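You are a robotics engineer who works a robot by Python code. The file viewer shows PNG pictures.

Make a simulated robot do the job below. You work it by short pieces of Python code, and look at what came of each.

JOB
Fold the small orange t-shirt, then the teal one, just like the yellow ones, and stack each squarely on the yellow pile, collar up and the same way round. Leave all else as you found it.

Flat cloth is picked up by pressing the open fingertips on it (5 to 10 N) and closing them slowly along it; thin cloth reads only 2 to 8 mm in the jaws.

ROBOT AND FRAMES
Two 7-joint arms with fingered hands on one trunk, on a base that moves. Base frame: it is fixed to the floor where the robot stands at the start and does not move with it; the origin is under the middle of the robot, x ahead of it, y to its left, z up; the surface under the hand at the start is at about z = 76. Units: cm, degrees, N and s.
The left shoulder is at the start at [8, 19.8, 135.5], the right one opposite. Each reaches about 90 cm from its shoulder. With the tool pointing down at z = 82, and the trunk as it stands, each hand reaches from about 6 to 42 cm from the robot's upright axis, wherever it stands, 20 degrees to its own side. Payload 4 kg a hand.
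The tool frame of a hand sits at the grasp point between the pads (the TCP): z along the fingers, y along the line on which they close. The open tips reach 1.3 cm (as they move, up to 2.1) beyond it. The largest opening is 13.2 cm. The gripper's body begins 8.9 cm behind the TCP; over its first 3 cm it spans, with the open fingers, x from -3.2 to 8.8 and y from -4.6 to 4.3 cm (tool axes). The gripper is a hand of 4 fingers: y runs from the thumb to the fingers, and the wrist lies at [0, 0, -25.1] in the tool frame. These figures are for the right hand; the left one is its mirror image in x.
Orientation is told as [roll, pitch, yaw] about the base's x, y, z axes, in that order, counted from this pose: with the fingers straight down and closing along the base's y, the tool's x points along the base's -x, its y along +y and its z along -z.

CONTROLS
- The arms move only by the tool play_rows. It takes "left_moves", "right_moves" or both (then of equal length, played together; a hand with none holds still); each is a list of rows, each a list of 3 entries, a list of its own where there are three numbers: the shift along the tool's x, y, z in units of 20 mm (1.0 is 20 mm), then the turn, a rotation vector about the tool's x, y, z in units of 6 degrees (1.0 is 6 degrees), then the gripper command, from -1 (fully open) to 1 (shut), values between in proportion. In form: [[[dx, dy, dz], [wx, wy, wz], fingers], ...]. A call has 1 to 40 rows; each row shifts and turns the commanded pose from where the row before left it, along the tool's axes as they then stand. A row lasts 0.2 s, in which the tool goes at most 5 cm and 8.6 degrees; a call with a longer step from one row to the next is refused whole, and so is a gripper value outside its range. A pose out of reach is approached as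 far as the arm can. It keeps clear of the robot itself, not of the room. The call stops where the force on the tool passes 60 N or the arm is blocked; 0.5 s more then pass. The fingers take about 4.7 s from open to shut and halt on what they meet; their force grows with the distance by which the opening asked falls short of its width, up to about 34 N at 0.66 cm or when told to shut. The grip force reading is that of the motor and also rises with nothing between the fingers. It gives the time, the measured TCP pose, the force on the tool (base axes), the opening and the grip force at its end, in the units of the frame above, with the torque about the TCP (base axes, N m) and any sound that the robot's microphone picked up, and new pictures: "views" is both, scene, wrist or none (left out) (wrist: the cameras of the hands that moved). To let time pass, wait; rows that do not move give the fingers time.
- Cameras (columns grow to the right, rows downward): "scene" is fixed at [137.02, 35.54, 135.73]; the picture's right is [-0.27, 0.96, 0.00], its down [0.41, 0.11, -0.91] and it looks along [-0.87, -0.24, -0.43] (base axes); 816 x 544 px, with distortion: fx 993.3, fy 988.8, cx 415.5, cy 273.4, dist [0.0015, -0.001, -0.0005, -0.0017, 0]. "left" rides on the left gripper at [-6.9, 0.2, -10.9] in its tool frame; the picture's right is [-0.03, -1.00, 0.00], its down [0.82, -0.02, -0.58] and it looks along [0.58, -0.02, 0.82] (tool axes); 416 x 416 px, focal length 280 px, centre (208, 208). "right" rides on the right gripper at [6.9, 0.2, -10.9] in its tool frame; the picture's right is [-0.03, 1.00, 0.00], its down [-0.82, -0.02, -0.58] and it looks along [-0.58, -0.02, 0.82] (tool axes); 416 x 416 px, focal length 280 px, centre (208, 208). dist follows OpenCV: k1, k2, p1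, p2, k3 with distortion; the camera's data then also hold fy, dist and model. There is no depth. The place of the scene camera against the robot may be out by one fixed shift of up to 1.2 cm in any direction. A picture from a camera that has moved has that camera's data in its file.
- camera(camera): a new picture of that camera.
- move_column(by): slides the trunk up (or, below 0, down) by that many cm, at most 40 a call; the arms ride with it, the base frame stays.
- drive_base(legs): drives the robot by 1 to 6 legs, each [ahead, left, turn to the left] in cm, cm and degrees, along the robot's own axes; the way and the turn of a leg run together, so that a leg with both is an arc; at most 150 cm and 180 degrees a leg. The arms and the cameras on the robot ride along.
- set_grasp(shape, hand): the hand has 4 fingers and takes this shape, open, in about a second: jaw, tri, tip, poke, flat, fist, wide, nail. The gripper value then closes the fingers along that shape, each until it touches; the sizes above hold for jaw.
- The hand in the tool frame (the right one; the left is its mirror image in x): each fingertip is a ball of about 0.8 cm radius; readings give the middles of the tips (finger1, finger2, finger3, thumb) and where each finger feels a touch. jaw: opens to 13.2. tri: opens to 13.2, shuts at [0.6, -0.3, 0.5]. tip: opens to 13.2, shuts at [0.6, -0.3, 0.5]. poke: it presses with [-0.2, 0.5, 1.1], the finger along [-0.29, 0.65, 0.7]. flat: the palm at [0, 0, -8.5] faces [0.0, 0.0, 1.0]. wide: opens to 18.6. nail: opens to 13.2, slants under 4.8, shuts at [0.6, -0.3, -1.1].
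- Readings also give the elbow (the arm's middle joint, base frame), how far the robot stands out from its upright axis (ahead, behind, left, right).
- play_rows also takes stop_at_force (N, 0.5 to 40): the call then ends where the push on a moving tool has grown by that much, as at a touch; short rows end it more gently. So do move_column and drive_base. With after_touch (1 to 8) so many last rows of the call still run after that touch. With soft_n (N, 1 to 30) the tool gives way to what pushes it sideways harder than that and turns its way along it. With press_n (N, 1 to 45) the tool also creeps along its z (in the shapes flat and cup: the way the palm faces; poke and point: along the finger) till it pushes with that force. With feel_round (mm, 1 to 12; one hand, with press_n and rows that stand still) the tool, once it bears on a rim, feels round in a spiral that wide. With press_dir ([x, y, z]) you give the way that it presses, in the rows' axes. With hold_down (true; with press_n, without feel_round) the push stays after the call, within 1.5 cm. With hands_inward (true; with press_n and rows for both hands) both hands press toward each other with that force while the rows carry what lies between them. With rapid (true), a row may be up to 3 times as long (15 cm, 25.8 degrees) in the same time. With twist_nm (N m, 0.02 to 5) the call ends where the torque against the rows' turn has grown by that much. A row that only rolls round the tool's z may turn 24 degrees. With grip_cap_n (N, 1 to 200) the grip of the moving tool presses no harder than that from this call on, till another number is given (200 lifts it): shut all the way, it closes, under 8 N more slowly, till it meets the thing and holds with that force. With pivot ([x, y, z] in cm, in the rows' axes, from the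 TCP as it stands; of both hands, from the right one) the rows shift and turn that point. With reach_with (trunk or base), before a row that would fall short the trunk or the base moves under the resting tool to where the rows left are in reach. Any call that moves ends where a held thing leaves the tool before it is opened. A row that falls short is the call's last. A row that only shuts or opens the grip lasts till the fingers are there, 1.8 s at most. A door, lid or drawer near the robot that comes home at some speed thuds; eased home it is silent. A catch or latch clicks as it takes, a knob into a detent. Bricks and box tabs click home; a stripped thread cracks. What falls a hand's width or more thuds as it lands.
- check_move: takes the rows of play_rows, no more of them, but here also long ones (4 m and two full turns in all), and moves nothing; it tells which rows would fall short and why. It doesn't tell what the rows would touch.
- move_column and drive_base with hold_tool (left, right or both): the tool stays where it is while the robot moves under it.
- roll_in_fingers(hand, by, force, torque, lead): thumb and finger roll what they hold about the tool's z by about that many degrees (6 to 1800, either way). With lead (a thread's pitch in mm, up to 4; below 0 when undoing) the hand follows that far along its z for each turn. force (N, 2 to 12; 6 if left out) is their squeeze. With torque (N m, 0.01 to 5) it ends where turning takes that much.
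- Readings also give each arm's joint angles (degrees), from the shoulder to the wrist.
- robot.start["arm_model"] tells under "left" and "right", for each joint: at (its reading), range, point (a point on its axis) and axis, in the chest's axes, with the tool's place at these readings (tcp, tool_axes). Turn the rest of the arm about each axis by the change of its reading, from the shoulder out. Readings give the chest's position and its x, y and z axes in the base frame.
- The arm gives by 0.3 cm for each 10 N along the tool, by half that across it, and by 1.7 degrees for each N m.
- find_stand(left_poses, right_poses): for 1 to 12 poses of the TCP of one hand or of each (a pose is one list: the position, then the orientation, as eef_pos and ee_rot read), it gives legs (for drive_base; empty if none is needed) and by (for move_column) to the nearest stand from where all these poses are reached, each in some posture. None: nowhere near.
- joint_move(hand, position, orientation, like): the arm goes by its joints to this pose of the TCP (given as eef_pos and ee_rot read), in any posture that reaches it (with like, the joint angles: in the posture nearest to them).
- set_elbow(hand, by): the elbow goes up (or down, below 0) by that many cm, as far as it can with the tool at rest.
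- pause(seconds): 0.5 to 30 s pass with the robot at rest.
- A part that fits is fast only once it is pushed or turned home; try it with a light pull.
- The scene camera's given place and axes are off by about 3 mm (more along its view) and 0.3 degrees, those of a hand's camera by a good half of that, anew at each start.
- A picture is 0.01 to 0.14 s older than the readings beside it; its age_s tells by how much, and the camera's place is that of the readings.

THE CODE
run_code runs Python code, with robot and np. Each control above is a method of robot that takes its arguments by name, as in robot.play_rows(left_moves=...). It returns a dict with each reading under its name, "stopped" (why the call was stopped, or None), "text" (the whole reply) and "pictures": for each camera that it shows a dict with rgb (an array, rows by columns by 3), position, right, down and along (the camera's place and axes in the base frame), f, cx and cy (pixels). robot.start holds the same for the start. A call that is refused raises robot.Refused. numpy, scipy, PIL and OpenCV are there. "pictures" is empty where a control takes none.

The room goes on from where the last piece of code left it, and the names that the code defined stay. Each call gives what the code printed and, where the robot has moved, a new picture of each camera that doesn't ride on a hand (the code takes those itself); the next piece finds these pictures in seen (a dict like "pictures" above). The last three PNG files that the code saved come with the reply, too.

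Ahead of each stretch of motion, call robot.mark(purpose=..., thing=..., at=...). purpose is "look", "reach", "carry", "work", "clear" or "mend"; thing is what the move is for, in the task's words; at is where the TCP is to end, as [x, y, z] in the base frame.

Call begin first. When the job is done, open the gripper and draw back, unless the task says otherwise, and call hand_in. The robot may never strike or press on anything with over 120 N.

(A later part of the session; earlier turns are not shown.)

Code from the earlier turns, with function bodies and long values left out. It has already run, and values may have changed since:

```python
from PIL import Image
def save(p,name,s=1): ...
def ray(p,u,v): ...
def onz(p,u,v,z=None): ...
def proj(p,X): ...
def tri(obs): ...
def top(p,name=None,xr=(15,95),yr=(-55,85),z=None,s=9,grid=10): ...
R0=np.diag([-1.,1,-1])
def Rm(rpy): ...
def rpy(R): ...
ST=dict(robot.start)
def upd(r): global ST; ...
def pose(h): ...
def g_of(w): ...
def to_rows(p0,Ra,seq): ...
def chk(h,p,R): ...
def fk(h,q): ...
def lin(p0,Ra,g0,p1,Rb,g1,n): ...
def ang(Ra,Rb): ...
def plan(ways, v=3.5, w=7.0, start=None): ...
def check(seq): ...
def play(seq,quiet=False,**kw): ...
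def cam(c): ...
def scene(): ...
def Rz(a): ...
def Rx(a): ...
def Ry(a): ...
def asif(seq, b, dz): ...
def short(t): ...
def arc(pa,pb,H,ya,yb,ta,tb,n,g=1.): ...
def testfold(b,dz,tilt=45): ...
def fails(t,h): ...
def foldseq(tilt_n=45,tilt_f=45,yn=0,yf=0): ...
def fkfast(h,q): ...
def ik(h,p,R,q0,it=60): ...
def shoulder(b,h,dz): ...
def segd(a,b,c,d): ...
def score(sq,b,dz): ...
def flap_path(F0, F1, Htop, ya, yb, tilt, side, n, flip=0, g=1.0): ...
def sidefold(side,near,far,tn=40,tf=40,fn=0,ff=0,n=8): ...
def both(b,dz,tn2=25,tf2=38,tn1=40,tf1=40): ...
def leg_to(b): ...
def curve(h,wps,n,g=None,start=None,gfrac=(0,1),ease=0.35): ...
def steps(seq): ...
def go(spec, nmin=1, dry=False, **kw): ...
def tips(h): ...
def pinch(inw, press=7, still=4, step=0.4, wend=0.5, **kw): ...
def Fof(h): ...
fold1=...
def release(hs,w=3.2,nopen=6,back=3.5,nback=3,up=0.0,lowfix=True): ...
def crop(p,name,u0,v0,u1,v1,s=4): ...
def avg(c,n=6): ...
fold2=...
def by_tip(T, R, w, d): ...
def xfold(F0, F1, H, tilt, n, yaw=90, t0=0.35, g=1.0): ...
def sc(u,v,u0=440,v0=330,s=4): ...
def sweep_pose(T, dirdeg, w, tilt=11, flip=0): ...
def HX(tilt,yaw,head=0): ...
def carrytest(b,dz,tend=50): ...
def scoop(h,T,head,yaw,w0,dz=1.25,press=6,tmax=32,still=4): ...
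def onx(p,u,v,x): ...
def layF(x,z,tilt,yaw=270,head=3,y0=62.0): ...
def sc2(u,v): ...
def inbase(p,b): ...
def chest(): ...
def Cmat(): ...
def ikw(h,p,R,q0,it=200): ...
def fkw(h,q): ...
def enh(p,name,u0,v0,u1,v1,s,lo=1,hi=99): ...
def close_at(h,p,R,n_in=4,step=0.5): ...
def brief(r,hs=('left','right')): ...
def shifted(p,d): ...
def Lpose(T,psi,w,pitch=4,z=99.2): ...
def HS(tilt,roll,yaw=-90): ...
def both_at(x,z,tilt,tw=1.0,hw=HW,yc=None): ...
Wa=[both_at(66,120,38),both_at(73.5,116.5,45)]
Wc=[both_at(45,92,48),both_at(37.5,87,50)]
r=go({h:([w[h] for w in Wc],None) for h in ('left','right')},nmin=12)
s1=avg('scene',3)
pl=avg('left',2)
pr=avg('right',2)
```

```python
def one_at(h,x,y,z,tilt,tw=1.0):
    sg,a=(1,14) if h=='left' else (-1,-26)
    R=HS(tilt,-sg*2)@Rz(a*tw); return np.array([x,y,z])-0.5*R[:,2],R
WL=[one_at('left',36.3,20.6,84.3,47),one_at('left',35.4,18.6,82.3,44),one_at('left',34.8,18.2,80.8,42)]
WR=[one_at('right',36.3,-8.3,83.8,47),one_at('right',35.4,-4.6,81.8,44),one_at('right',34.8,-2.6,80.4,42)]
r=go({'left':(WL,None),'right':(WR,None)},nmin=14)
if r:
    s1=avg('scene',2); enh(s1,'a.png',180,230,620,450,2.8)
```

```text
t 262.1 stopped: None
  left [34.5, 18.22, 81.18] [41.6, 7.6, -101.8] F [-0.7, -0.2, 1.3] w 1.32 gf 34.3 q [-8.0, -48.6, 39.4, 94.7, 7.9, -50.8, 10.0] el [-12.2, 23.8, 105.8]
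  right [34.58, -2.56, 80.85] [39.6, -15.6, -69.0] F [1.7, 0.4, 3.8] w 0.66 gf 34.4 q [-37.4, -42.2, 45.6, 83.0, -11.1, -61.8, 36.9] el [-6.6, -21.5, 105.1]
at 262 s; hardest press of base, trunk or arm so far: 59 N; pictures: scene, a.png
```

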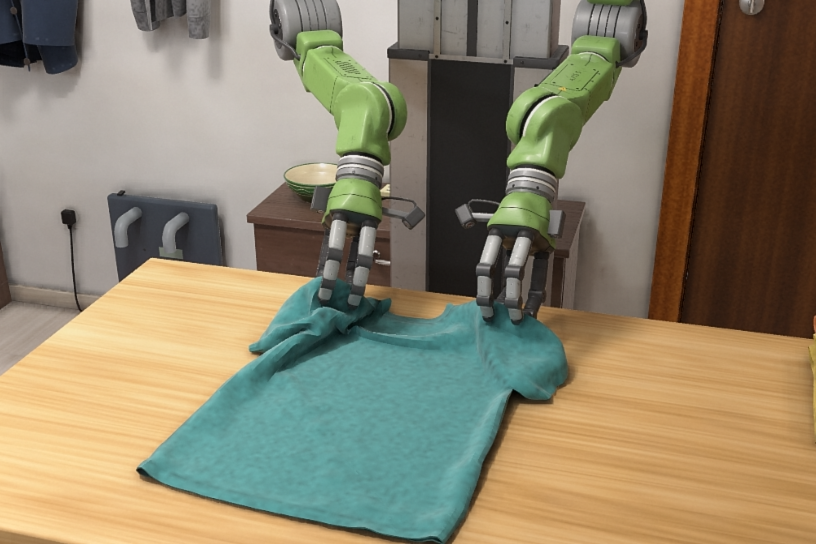

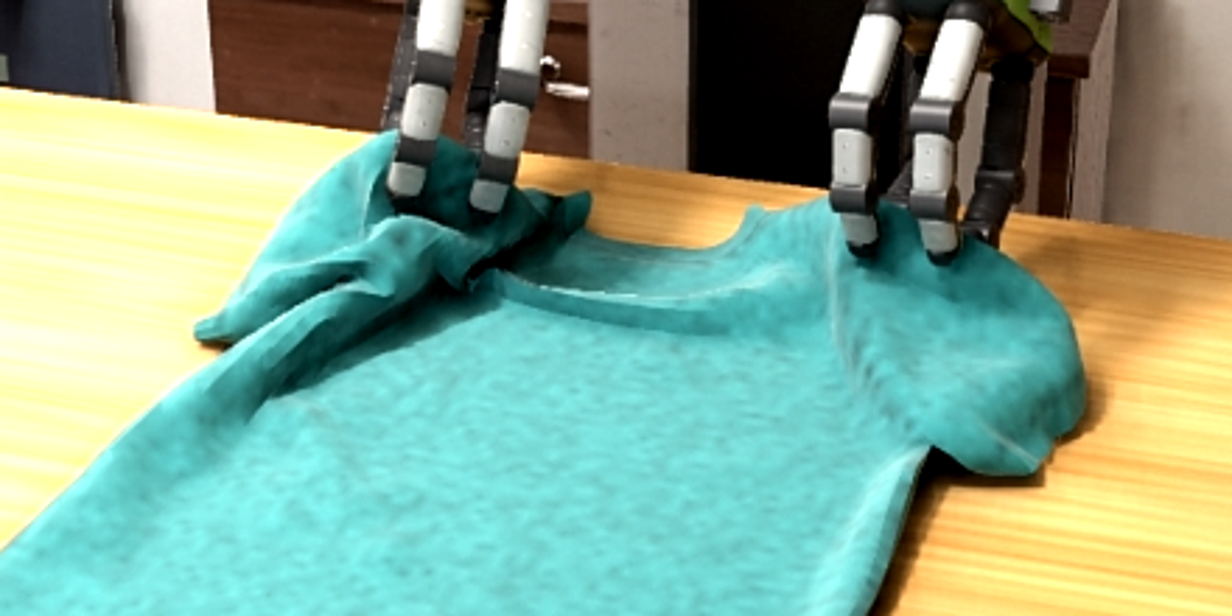

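```python
WL=[one_at('left',34.2,18.5,79.0,38,0.8),one_at('left',33.2,20.9,78.5,36,0.4)]
WR=[one_at('right',34.2,-3.2,78.9,38,0.8),one_at('right',33.2,-8.4,78.5,36,0.4)]
r=go({'left':(WL,None),'right':(WR,None)},nmin=12)
if r:
    s1=avg('scene',2); enh(s1,'a.png',180,230,620,450,2.8); pl=cam('left'); pr=cam('right'); save(pl,'b.png',1.7); save(pr,'c.png',1.7)
```

```text
t 264.8 stopped: None
  left [32.95, 20.85, 78.87] [36.1, 2.0, -95.9] F [-1.5, -1.9, 0.2] w 1.32 gf 33.6 q [-0.3, -48.3, 40.5, 92.3, 16.6, -56.4, 8.9] el [-11.9, 22.3, 105.8]
  right [32.88, -8.4, 78.86] [36.2, -4.5, -80.3] F [1.6, 2.8, 3.0] w 0.63 gf 34.0 q [-23.9, -47.4, 45.9, 85.6, 0.8, -58.8, 33.7] el [-9.6, -21.1, 105.8]
at 265 s; hardest press of base, trunk or arm so far: 59 N; pictures: scene, a.png, b.png, c.png
```

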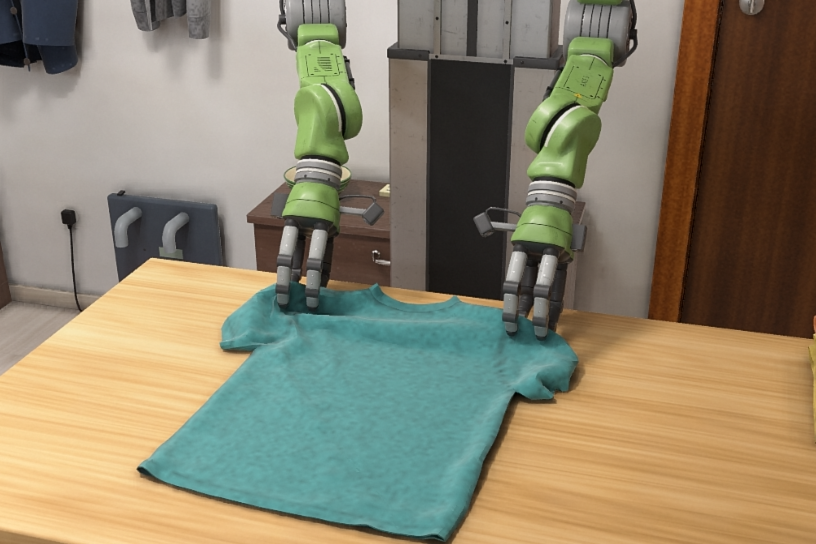

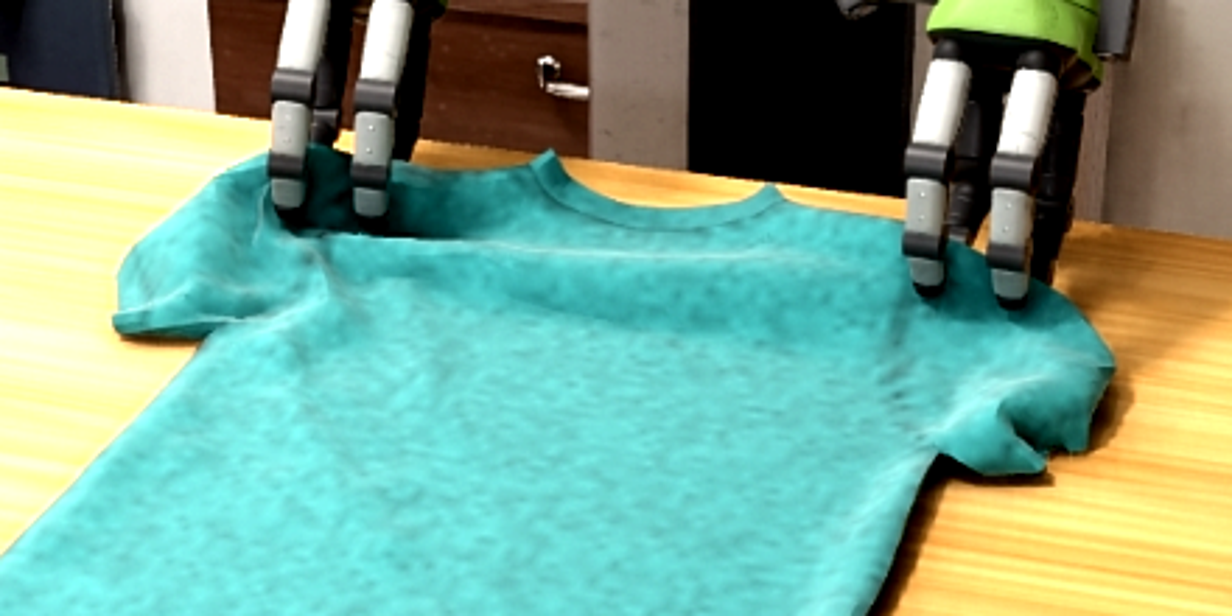

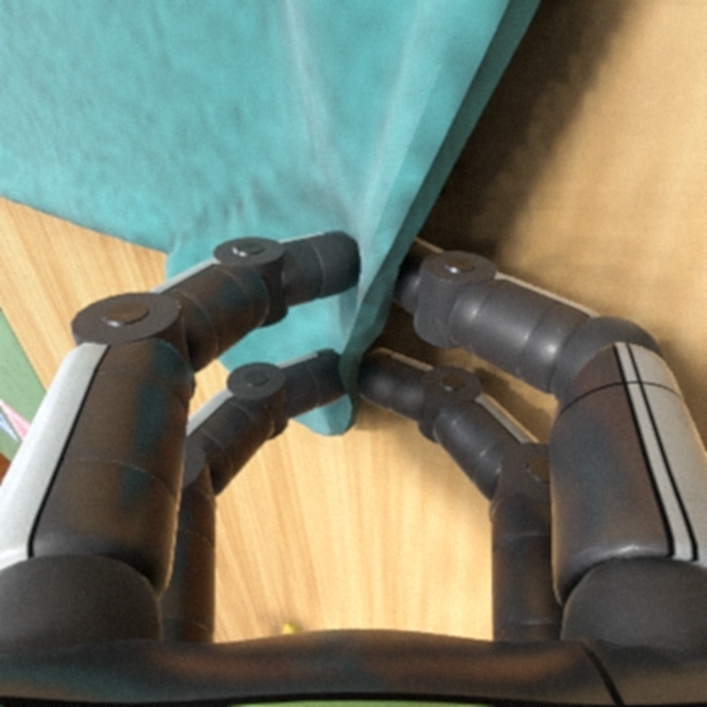

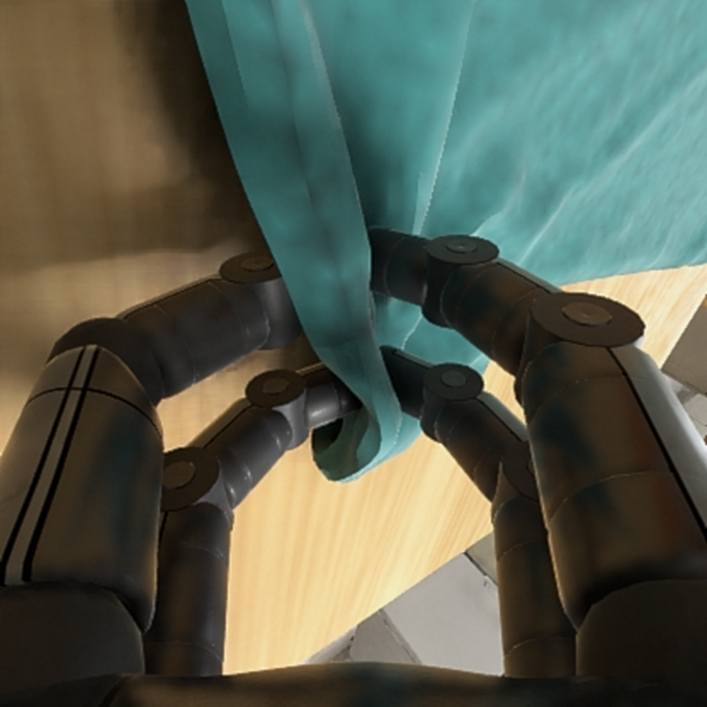

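```python
robot.mark(purpose='clear',thing='teal t-shirt',at=[30,21,90])
sq={}
for h in ('left','right'):
    p,R=pose(h); yv=R[:,1]*np.sign(R[2,1]); s=[]
    for i in range(1,7):
        wi=3.2*i/6; s.append((p+yv*wi/2*0.9,R,g_of(wi)))
    s.append(s[-1]); p1=s[-1][0]
    s+=curve(h,[(p1+[-4.0,0,-0.2],HS(24,0)),(p1+[-6,0,2.5],HS(14,0)),(p1+[-3,0,11],HS(0,0))],12,start=s[-1],ease=0.2)
    sq[h]=s
t=check(sq); print(steps(sq),short(t))
for h in sq:
    q=ST[h+'_joint angles']
    for p,R,g in sq[h][7::3]: q,e=ikw(h,p,R,q); print(h,q.round(0),fkfast(h,q)[2][2].round(0))
if 'every row' in t:
    r=play(sq)
    s1=avg('scene',4); pl=avg('left',2); pr=avg('right',2); save(pl,'a.png',1.7); save(pr,'b.png',1.7); top(s1,'c.png',xr=(22,76),yr=(-25,38),z=76.5,s=18,grid=5)
```

```text
{'left': (np.float64(2.13), np.float64(3.68), 19), 'right': (np.float64(2.27), np.float64(3.93), 19)} every row is in reach
left [ -1. -48.  43.  92.  17. -62.  13.] [ -5.  20. -11.]
left [ -3. -50.  47.  92.  20. -76.  25.] [ -5.  20. -11.]
left [ -2. -51.  56.  91.  29. -98.  33.] [ -5.  20. -11.]
left [  -2.  -47.   69.   82.   42. -122.   45.] [ -4.  20. -11.]
right [-24. -46.  48.  85.   4. -64.  36.] [ -3. -25. -12.]
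right [-25. -48.  52.  84.  10. -76.  46.] [ -3. -25. -11.]
right [-23. -50.  60.  83.  23. -96.  52.] [ -4. -25. -11.]
right [ -19.  -45.   72.   75.   39. -120.   59.] [ -3. -24. -12.]
t 270.4 stopped: None
  left [31.08, 20.77, 90.69] [0.1, 0.1, -89.6] F [0.7, 0.1, -0.6] w 3.21 gf 0.0 q [-1.5, -44.0, 80.6, 70.0, 50.5, -135.3, 53.3] el [0.6, 22.0, 110.6]
  right [31.18, -8.16, 90.68] [-0.2, -0.2, -90.0] F [1.0, 0.1, 2.2] w 3.18 gf 0.1 q [-17.1, -40.1, 83.1, 62.2, 49.0, -133.3, 65.4] el [1.9, -16.6, 111.4]
at 270 s; hardest press of base, trunk or arm so far: 59 N; pictures: scene, a.png, b.png, c.png
```

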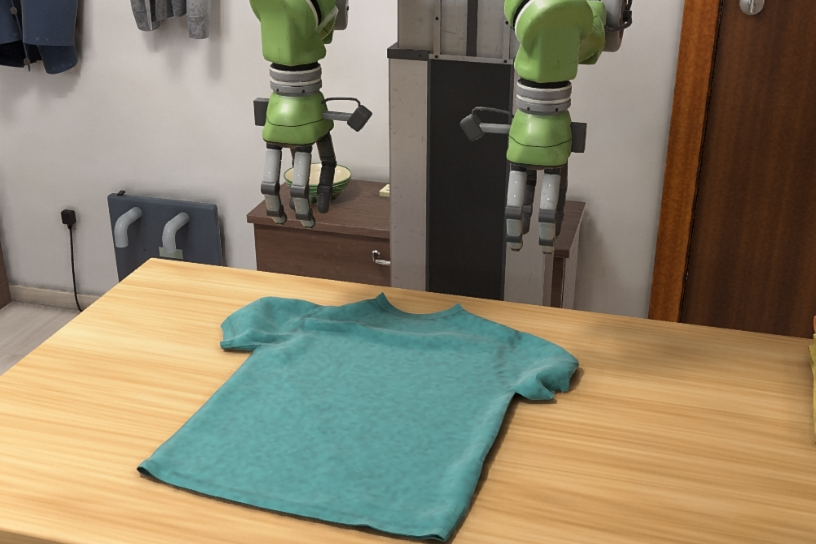

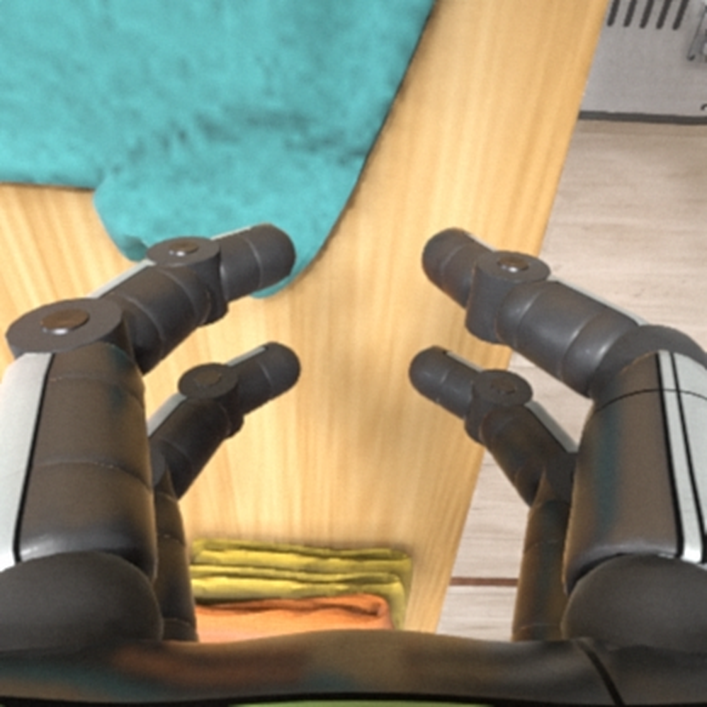

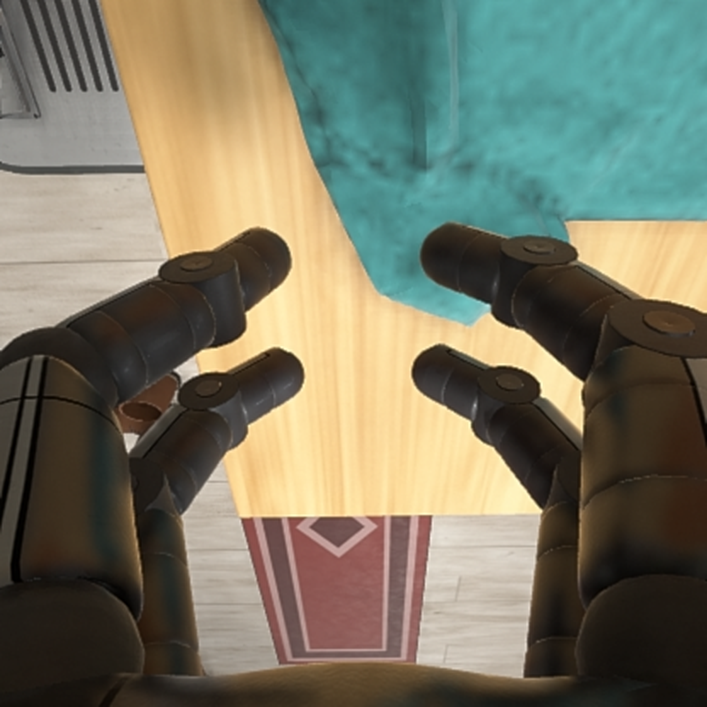

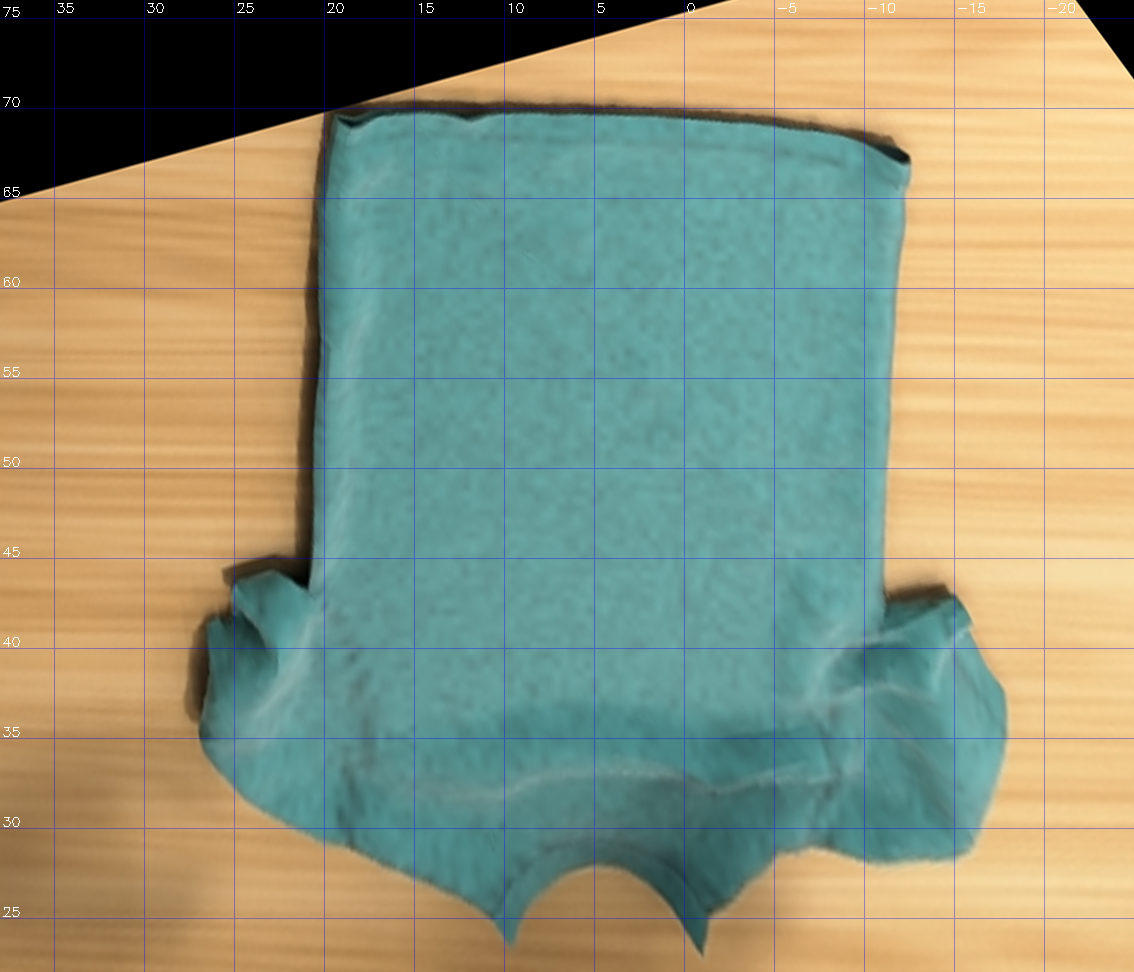

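```python
p=scene()
save(p,'s0.png',1.5)
```

```text
at 270 s; hardest press of base, trunk or arm so far: 59 N; pictures: s0.png
```

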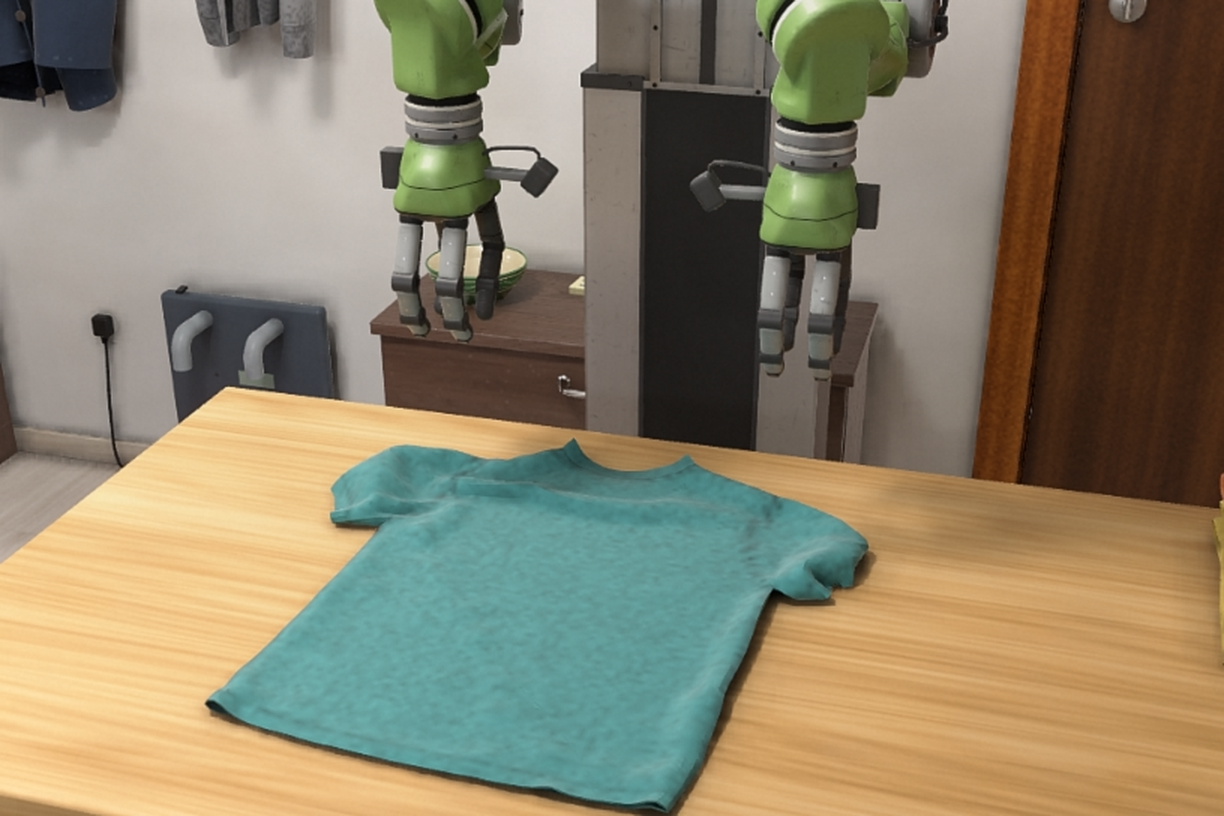

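```python
ps=avg('scene',6)
top(ps,'t0.png',xr=(18,76),yr=(-24,34),z=76.5,s=16,grid=5)
pl=avg('left',4); pr=avg('right',4)
save(pl,'l0.png',2); save(pr,'r0.png',2)
print({k:v for k,v in ST.items() if k not in('pictures','text')})
```

```text
{'stopped': None, 't': 270.4, 'left_eef_pos': [31.08, 20.77, 90.69], 'left_ee_rot': [0.1, 0.1, -89.6], 'left_wrist_force': [0.7, 0.1, -0.6], 'left_wrist_torque': [-0.02, 0.27, 0.06], 'left_gripper_width': 3.21, 'left_gripper_force': 0.0, 'left_shape': 'jaw', 'left_fingertips': [[-1.79, 2.41, 0.47], [1.79, 2.39, 0.48], [1.82, -2.32, 0.51], [-1.88, -2.45, 0.52]], 'left_joint angles': [-1.5, -44.0, 80.6, 70.0, 50.5, -135.3, 53.3], 'left_elbow': [0.6, 22.0, 110.6], 'right_eef_pos': [31.18, -8.16, 90.68], 'right_ee_rot': [-0.2, -0.2, -90.0], 'right_wrist_force': [1.0, 0.1, 2.2], 'right_wrist_torque': [-0.19, 0.17, -0.04], 'right_gripper_width': 3.18, 'right_gripper_force': 0.1, 'right_shape': 'jaw', 'right_fingertips': [[1.86, 2.45, 0.45], [-1.75, 2.43, 0.57], [-1.79, -2.42, 0.52], [1.82, -2.41, 0.51]], 'right_joint angles': [-17.1, -40.1, 83.1, 62.2, 49.0, -133.3, 65.4], 'right_elbow': [1.9, -16.6, 111.4], 'trunk travel left (down, up)': [-75.0, 9.0], 'robot x, y, heading': [-8.87, 2.41, -0.8], 'stands out': [46.0, 28.0, 28.0, 30.0], 'chest position': [-8.72, 2.42, 134.04], 'chest axes': [[0.9999, -0.0149, -0.0012], [0.0149, 0.9999, -0.0002], [0.0013, 0.0002, 1.0]], 'arm_model': {'left': {'at': [33.58, -39.2, 82.02, 72.51, 65.53, -154.47, 121.95], 'range': [[-107.0, 107.0], [-66.0, 124.0], [-26.0, 95.0], [2.0, 147.0], [-164.0, 164.0], [-164.0, 164.0], [-172.0, 172.0]], 'point': [[7.83, 19.66, 10.04], [7.84, 19.67, 0.03], [-0.99, 13.81, -12.99], [10.74, 21.59, -22.85], [19.37, 27.32, -21.91], [34.99, 37.69, -13.01], [35.0, 37.71, -20.01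]], 'axis': [[-0.0012, -0.0006, 1.0], [0.5531, -0.8331, 0.0001], [0.5531, -0.8331, 0.0001], [0.5531, -0.8331, 0.0001], [-0.7525, -0.4997, -0.429], [-0.4597, -0.7357, 0.4975], [-0.0015, -0.0027, 1.0]], 'slides': [False, False, False, False, False, False, False], 'tcp': [35.02, 37.76, -38.15], 'tool_axes': [[-1.0, 0.001, -0.0015], [0.001, 1.0, 0.0027], [0.0015, 0.0027, -1.0]]}, 'right': {'at': [-27.55, -26.69, 58.52, 76.31, 127.17, 138.46, 64.74], 'range': [[-107.0, 107.0], [-66.0, 124.0], [-26.0, 95.0], [2.0, 147.0], [-164.0, 164.0], [-164.0, 164.0], [-172.0, 172.0]], 'point': [[7.83, -19.84, 10.02], [7.84, -19.84, 0.01], [1.17, -23.32, -15.0], [11.75, -17.8, -27.36], [20.97, -12.99, -27.73], [38.45, -3.87, -21.24], [38.46, -3.87, -28.24]], 'axis': [[0.0012, 0.0006, -1.0], [0.4625, -0.8866, 0.0], [0.4625, -0.8866, 0.0], [0.4625, -0.8866, 0.0], [0.8422, 0.4393, 0.3125], [0.3705, 0.7834, -0.4991], [0.0013, 0.0007, -1.0]], 'slides': [False, False, False, False, False, False, False], 'tcp': [38.48, -3.85, -46.38], 'tool_axes': [[-1.0, 0.0003, -0.0013], [0.0003, 1.0, 0.0007], [0.0013, 0.0007, -1.0]]}}, "left joints allow a turn about the tool's z of": [240.0, -120.0], "right joints allow a turn about the tool's z of": [110.0, -260.0], 'left_mean force': [-0.93, -0.87, -0.25], 'right_mean force': [0.54, 1.3, 0.6], 'left_touch': [[-1.87, 2.95, -0.32], [1.81, 3.0, -0.27], None, None], 'the left upper arm leant on something, up to 60 N': '', 'hardest press of base, trunk or arm so far': '59 N', 'stops so far': 2, 'stopped in row 10 (right hand)': 'the arm was blocked; the commanded pose is now the measured one', 'the left upper arm leant on something, up to 54 N': '', 'the left upper arm leant on something, up to 52 N': '', 'stopped in leg 1': "the robot was blocked (the scanner: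 something stands in the base's way); the commanded pose is now the measured one", 'right hand out of reach, approached as far as the arm can': 'row 1'}
at 270 s; hardest press of base, trunk or arm so far: 59 N; pictures: t0.png, l0.png, r0.png
```

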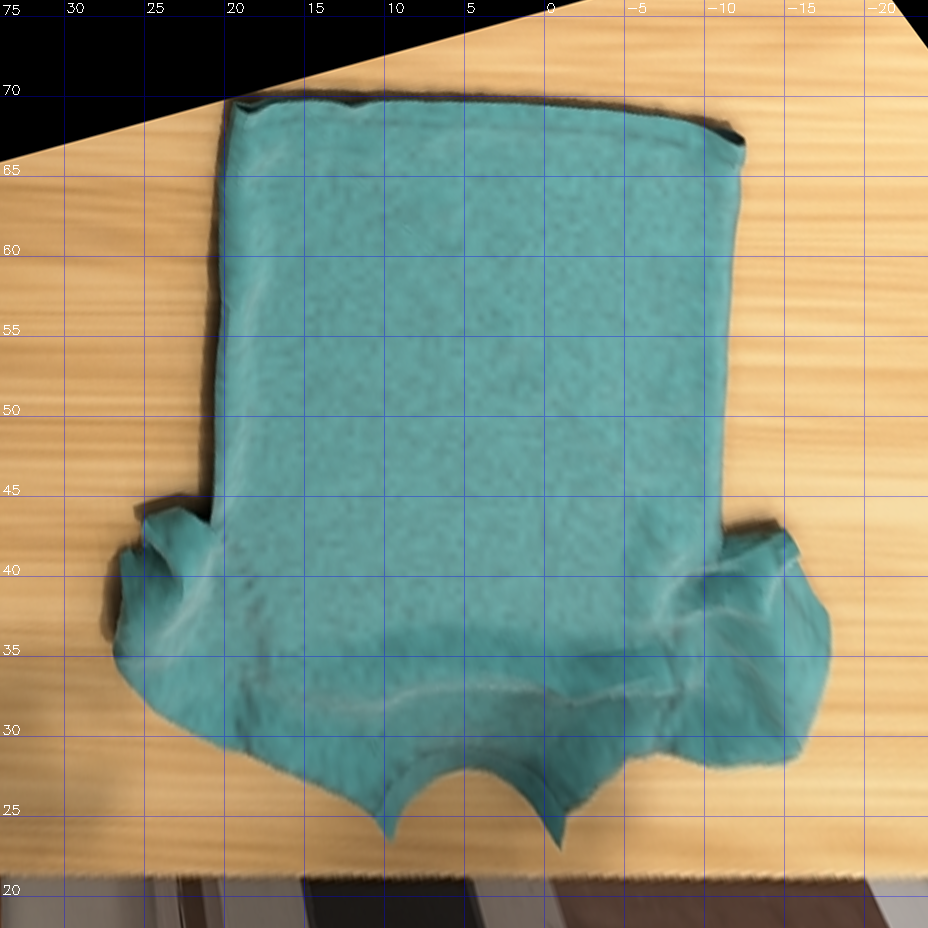

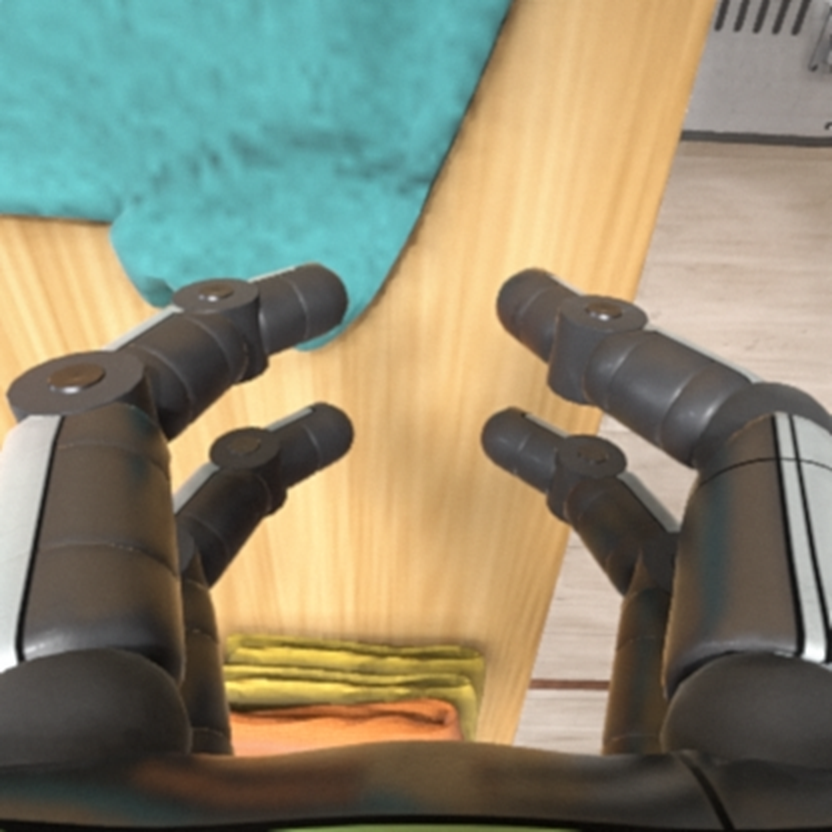

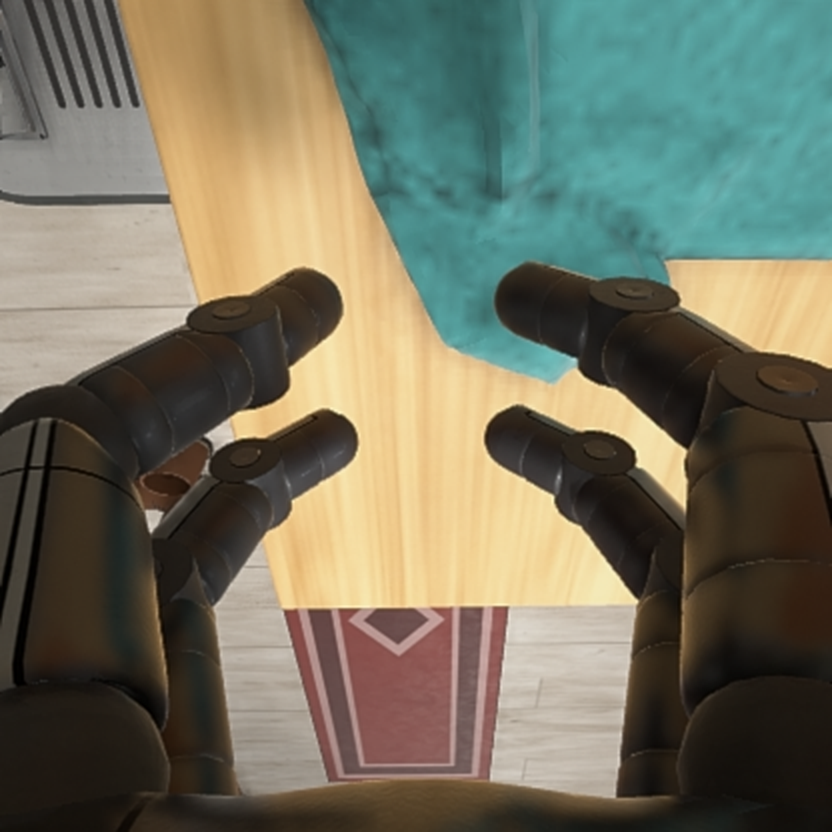

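```python
a=top(pl,None,xr=(20,52),yr=(8,34),z=76.8,s=20,grid=2)
b=top(pr,None,xr=(20,52),yr=(-24,2),z=76.8,s=20,grid=2)
Image.fromarray(np.hstack([a,b])).save('h0.png')
enh(ps,'e0.png',200,270,600,420,3.2)
```

```text
at 270 s; hardest press of base, trunk or arm so far: 59 N; pictures: h0.png, e0.png
```

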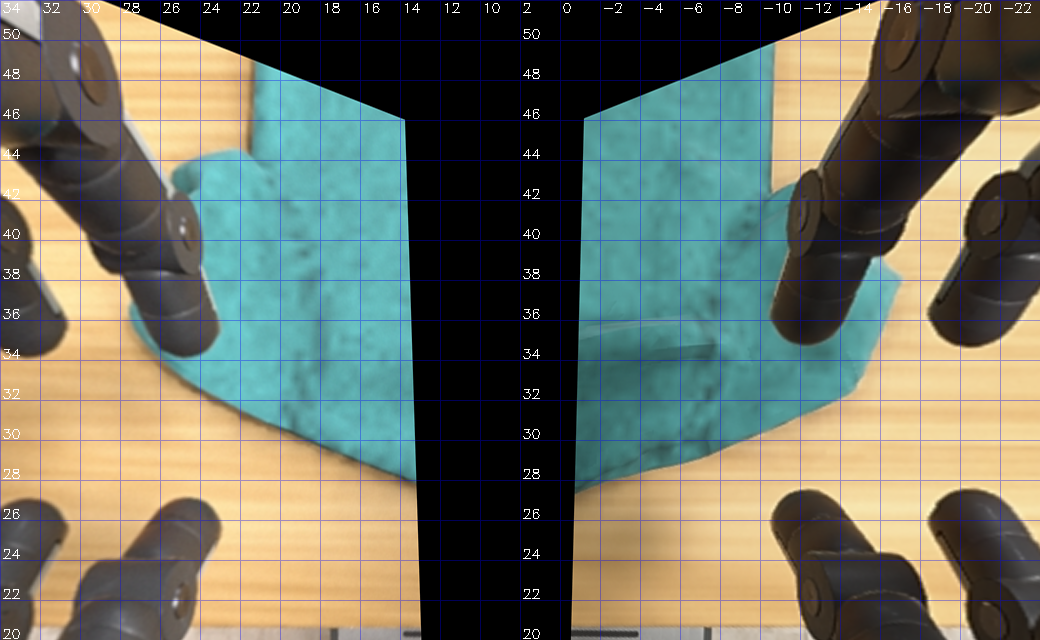

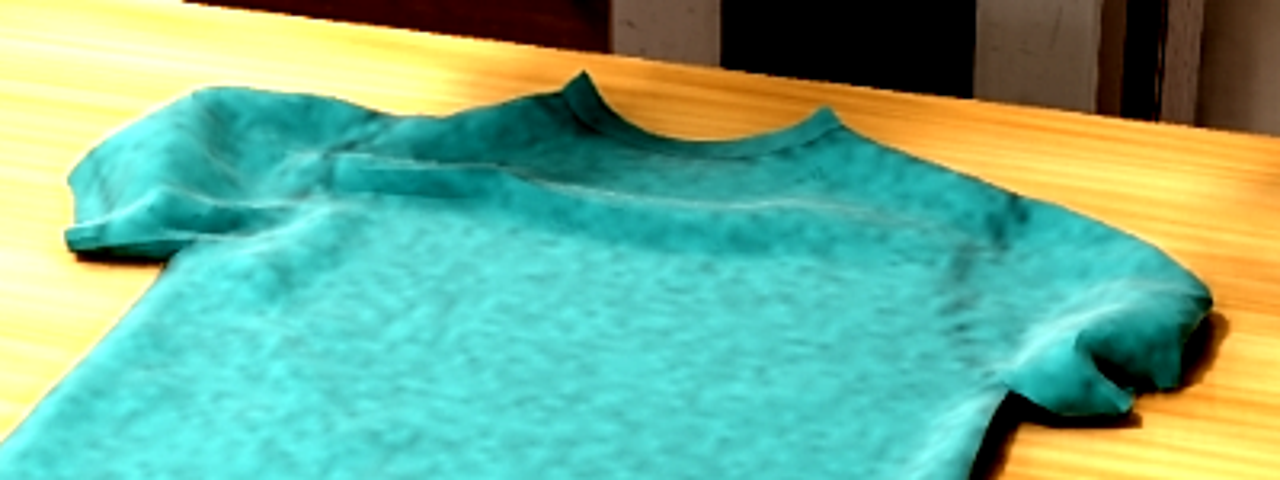

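```python
import linecache
print('R corner',tri([(ps,262.5,297.5),(pr,222.5,173.5)]))
print('R cuff',tri([(ps,221.9,325.6),(pr,279,191)]))
print('R pit',tri([(ps,251.6,350.6),(pr,333.5,130.5)]))
print('L corner',tri([(ps,200+1212/3.2,270+297/3.2),(pl,160,175)]),tri([(ps,200+1175/3.2,270+388/3.2),(pl,151,174)]))
print('L low',tri([(ps,200+1132/3.2,270+410/3.2),(pl,78,153)]))
print('L pit',tri([(ps,200+1005/3.2,270+390/3.2),(pl,55.5,112)]))
def planA(n=4):
    L=[(np.array([65,-8.6,82.]),Rm((0,0,180)),0),(np.array([65,-8.6,77.4]),Rm((0,0,180)),0)]+flap_path((65,-7.3,77.1),(65,-2.6,79),2,0,0,32,-1,n,180)
    Rr=[(np.array([37,-13.5,82.]),Rm((0,0,0)),0),(np.array([37,-13.5,77.4]),Rm((0,0,0)),0)]+flap_path((37,-12.2,77.1),(37,4.5,79.4),7,0,0,38,-1,n,0)
    L+=[(np.array([65,-3.,78.9]),Rx(11)@R0@Rz(180),0),(np.array([65,6.,78.9]),Rx(11)@R0@Rz(180),0)]
    Rr+=[(np.array([37,4.,78.9]),Rx(11)@R0,0),(np.array([37,13.,78.9]),Rx(11)@R0,0)]
    return {'left':L,'right':Rr}
def planB(n=4):
    L=[(np.array([66.3,17.3,82.]),Rm((0,0,180)),0),(np.array([66.3,17.3,77.4]),Rm((0,0,180)),0)]+flap_path((66.3,16,77.1),(66.3,11.3,79),2,0,0,30,1,n,180)
    Rr=[(np.array([38,23.8,82.]),Rm((0,0,0)),0),(np.array([38,23.8,77.4]),Rm((0,0,0)),0)]+flap_path((38,22.5,77.1),(38,6,79.6),7,0,0,38,1,n,0)
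    L+=[(np.array([66.3,11.5,78.9]),Rx(-11)@R0@Rz(180),0),(np.array([66.3,2.5,78.9]),Rx(-11)@R0@Rz(180),0)]
    Rr+=[(np.array([38,6.,78.9]),Rx(-11)@R0,0),(np.array([38,-3.,78.9]),Rx(-11)@R0,0)]
    return {'left':L,'right':Rr}
A,B=planA(),planB()
print(chest()[0])
for nm,sq in (('A',A),('B',B)):
    print(nm)
    for hd in (-35,-45,-55,-65):
        for bx in (9,13):
            for by in (10,16,22,28,34):
                s=score(sq,(bx,by,hd),-5)
                if s[4]<18.5 and s[0]>9 and s[1]<62: print((bx,by,hd),np.round(s,1))
```

```text
R corner (array([ 32.42235632, -14.06528336,  78.36206637]), [0.07987637331589471, 0.07987637331589527])
R cuff (array([ 38.37468166, -17.0642359 ,  76.87699103]), [0.07627655051629242, 0.0762765505163092])
R pit (array([ 42.73063626, -10.97305374,  76.53973159]), [0.2226275795230252, 0.2226275795230207])
L corner (array([35.61938791, 27.2004718 , 77.01298853]), [0.19773519944656154, 0.19773519944656368]) (array([37.28168233, 27.2521255 , 74.61616187]), [1.2984547806672975, 1.298454780667289])
L low (array([43.39192514, 25.39358025, 76.53757499]), [0.13166071648040903, 0.1316607164804051])
L pit (array([44.17069868, 21.21465328, 77.12325609]), [0.27636229370356713, 0.2763622937035785])
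[ -8.72   2.42 134.04]
A
B
(13, 28, -35) [ 9.6 61.7 36.4 64.1 14.5]
at 270 s; hardest press of base, trunk or arm so far: 59 N; pictures: none, as the robot has not moved
```

```python
for nm,sq in (('A',A),('B',B)):
    print(nm); res=[]
    for dz in (-4,-8,-12):
      for hd in (-25,-35,-45,-55,-65):
        for bx in (9,12,15,18):
            for by in range(4,42,4):
                s=score(sq,(bx,by,hd),dz)
                if s[4]<18.6 and s[1]<62.5 and s[2]>27: res.append((s[0],(bx,by,hd),dz,np.round(s,1)))
    res.sort(key=lambda t:-t[0])
    for r_ in res[:14]: print(r_[1:])
# reference: the orange folds
print(np.round(score(fold1,(10,46,-45),-4),1),np.round(score(fold2,(10,46,-45),-4),1))
```

```text
A
((15, 28, -35), -12, array([11.7, 61.6, 30.4, 61. , 16.5]))
((18, 24, -25), -8, array([11.5, 61.9, 27.1, 66.2, 16.7]))
((15, 24, -25), -12, array([10.3, 62. , 27.1, 62.3, 13.7]))
((15, 24, -35), -4, array([ 9.7, 61.9, 34.7, 67.5, 16.5]))
((15, 24, -35), -8, array([ 9.7, 60.1, 32.3, 67.5, 16.5]))
((15, 24, -35), -12, array([ 9.7, 58.5, 30.3, 67.5, 16.5]))
((12, 28, -45), -8, array([ 9.6, 61.3, 38.1, 64.7, 16.2]))
((12, 28, -45), -12, array([ 9.6, 59.8, 36.4, 64.7, 16.2]))
((9, 36, -65), -12, array([ 9.4, 61.1, 46.3, 64.8, 18.3]))
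((18, 20, -25), -4, array([ 9.4, 60.7, 30.4, 72. , 16.7]))
((18, 20, -25), -8, array([ 9.4, 58.9, 27.6, 72. , 16.7]))
((9, 32, -55), -12, array([ 9.1, 61.2, 43.1, 63.9, 15.9]))
((12, 24, -35), -8, array([ 8.5, 61.7, 34.9, 64.8, 13.5]))
((12, 24, -35), -12, array([ 8.5, 60.2, 33. , 64.8, 13.5]))
B
((15, 32, -35), -8, array([12.4, 62. , 33.5, 59.4, 16.5]))
((15, 32, -35), -12, array([12.4, 60.4, 31.5, 59.4, 16.5]))
((12, 36, -45), -12, array([12.3, 61.6, 37.8, 57.3, 16.2]))
((18, 28, -25), -8, array([12.2, 60.9, 27.7, 64. , 16.7]))
((12, 32, -35), -12, array([11.3, 62.1, 34.2, 57.3, 13.5]))
((15, 28, -25), -12, array([11. , 60.9, 27.9, 60.4, 13.7]))
((15, 28, -35), -4, array([10.3, 61. , 35.4, 65.9, 16.5]))
((15, 28, -35), -8, array([10.3, 59.2, 33.1, 65.9, 16.5]))
((15, 28, -35), -12, array([10.3, 57.5, 31.1, 65.9, 16.5]))
((12, 32, -45), -4, array([10.3, 62.2, 41.3, 63.4, 16.2]))
((12, 32, -45), -8, array([10.3, 60.4, 39.3, 63.4, 16.2]))
((12, 32, -45), -12, array([10.3, 58.7, 37.6, 63.4, 16.2]))
((9, 40, -65), -8, array([10.2, 61.9, 47.7, 64.2, 18.3]))
((9, 40, -65), -12, array([10.2, 60.2, 46.2, 64.2, 18.3]))
[13.1 59.2 38.  71.7 14.2] [13.9 55.1 38.3 72.1 14.2]
at 270 s; hardest press of base, trunk or arm so far: 59 N; pictures: none, as the robot has not moved
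```

```python
def rowscore(sq,b,dz):
    return [tuple(np.round(score({h:[s[i]] for h,s in sq.items()},b,dz)[:2],0).astype(int).tolist()) for i in range(len(sq['left']))]
cz=chest()[0][2]-135.5
for b,dz in (((14,26,-40),-8),((12,28,-45),-10),((15,26,-35),-10),((14,22,-40),-6),((10,30,-55),-10)):
    print(b,dz,rowscore(A,b,dz)); print('   ',short(check(asif(A,b,dz-cz))))
for b,dz in (((14,33,-40),-10),((12,36,-45),-10),((15,32,-35),-10),((14,28,-40),-8)):
    print(b,dz,rowscore(B,b,dz)); print('   ',short(check(asif(B,b,dz-cz))))
```

```text
(14, 26, -40) -8 [(26, 59), (26, 60), (23, 56), (19, 52), (14, 50), (10, 49), (18, 59), (16, 53)]
    every row is in reach
(12, 28, -45) -10 [(25, 59), (25, 61), (23, 56), (18, 52), (13, 50), (10, 49), (18, 60), (15, 53)]
    every row is in reach
(15, 26, -35) -10 [(26, 59), (26, 61), (23, 56), (19, 52), (14, 50), (11, 49), (19, 60), (16, 53)]
    every row is in reach
(14, 22, -40) -6 [(25, 56), (25, 58), (22, 54), (17, 50), (12, 48), (8, 48), (17, 57), (14, 52)]
    every row is in reach
(10, 30, -55) -10 [(25, 58), (25, 60), (22, 55), (18, 52), (12, 49), (8, 48), (17, 59), (15, 53)]
    right hand would fall short: row 6 (row 6: the arm would meet the other arm; short by 1.3 cm and 2.0 degrees; another posture of the arm reaches the last pose; with reach_with the robot looks for a place from which the rows are in reach)
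(14, 33, -40) -10 [(12, 46), (12, 48), (17, 50), (21, 53), (25, 57), (28, 61), (22, 48), (24, 54)]
    every row is in reach
(12, 36, -45) -10 [(12, 48), (12, 50), (17, 52), (21, 55), (25, 59), (28, 62), (22, 50), (24, 55)]
    every row is in reach
(15, 32, -35) -10 [(12, 46), (12, 48), (17, 51), (22, 54), (26, 57), (28, 61), (22, 48), (25, 54)]
    every row is in reach
(14, 28, -40) -8 [(9, 44), (9, 47), (15, 48), (20, 51), (25, 54), (27, 58), (20, 47), (23, 51)]
    every row is in reach
at 270 s; hardest press of base, trunk or arm so far: 59 N; pictures: scene
```

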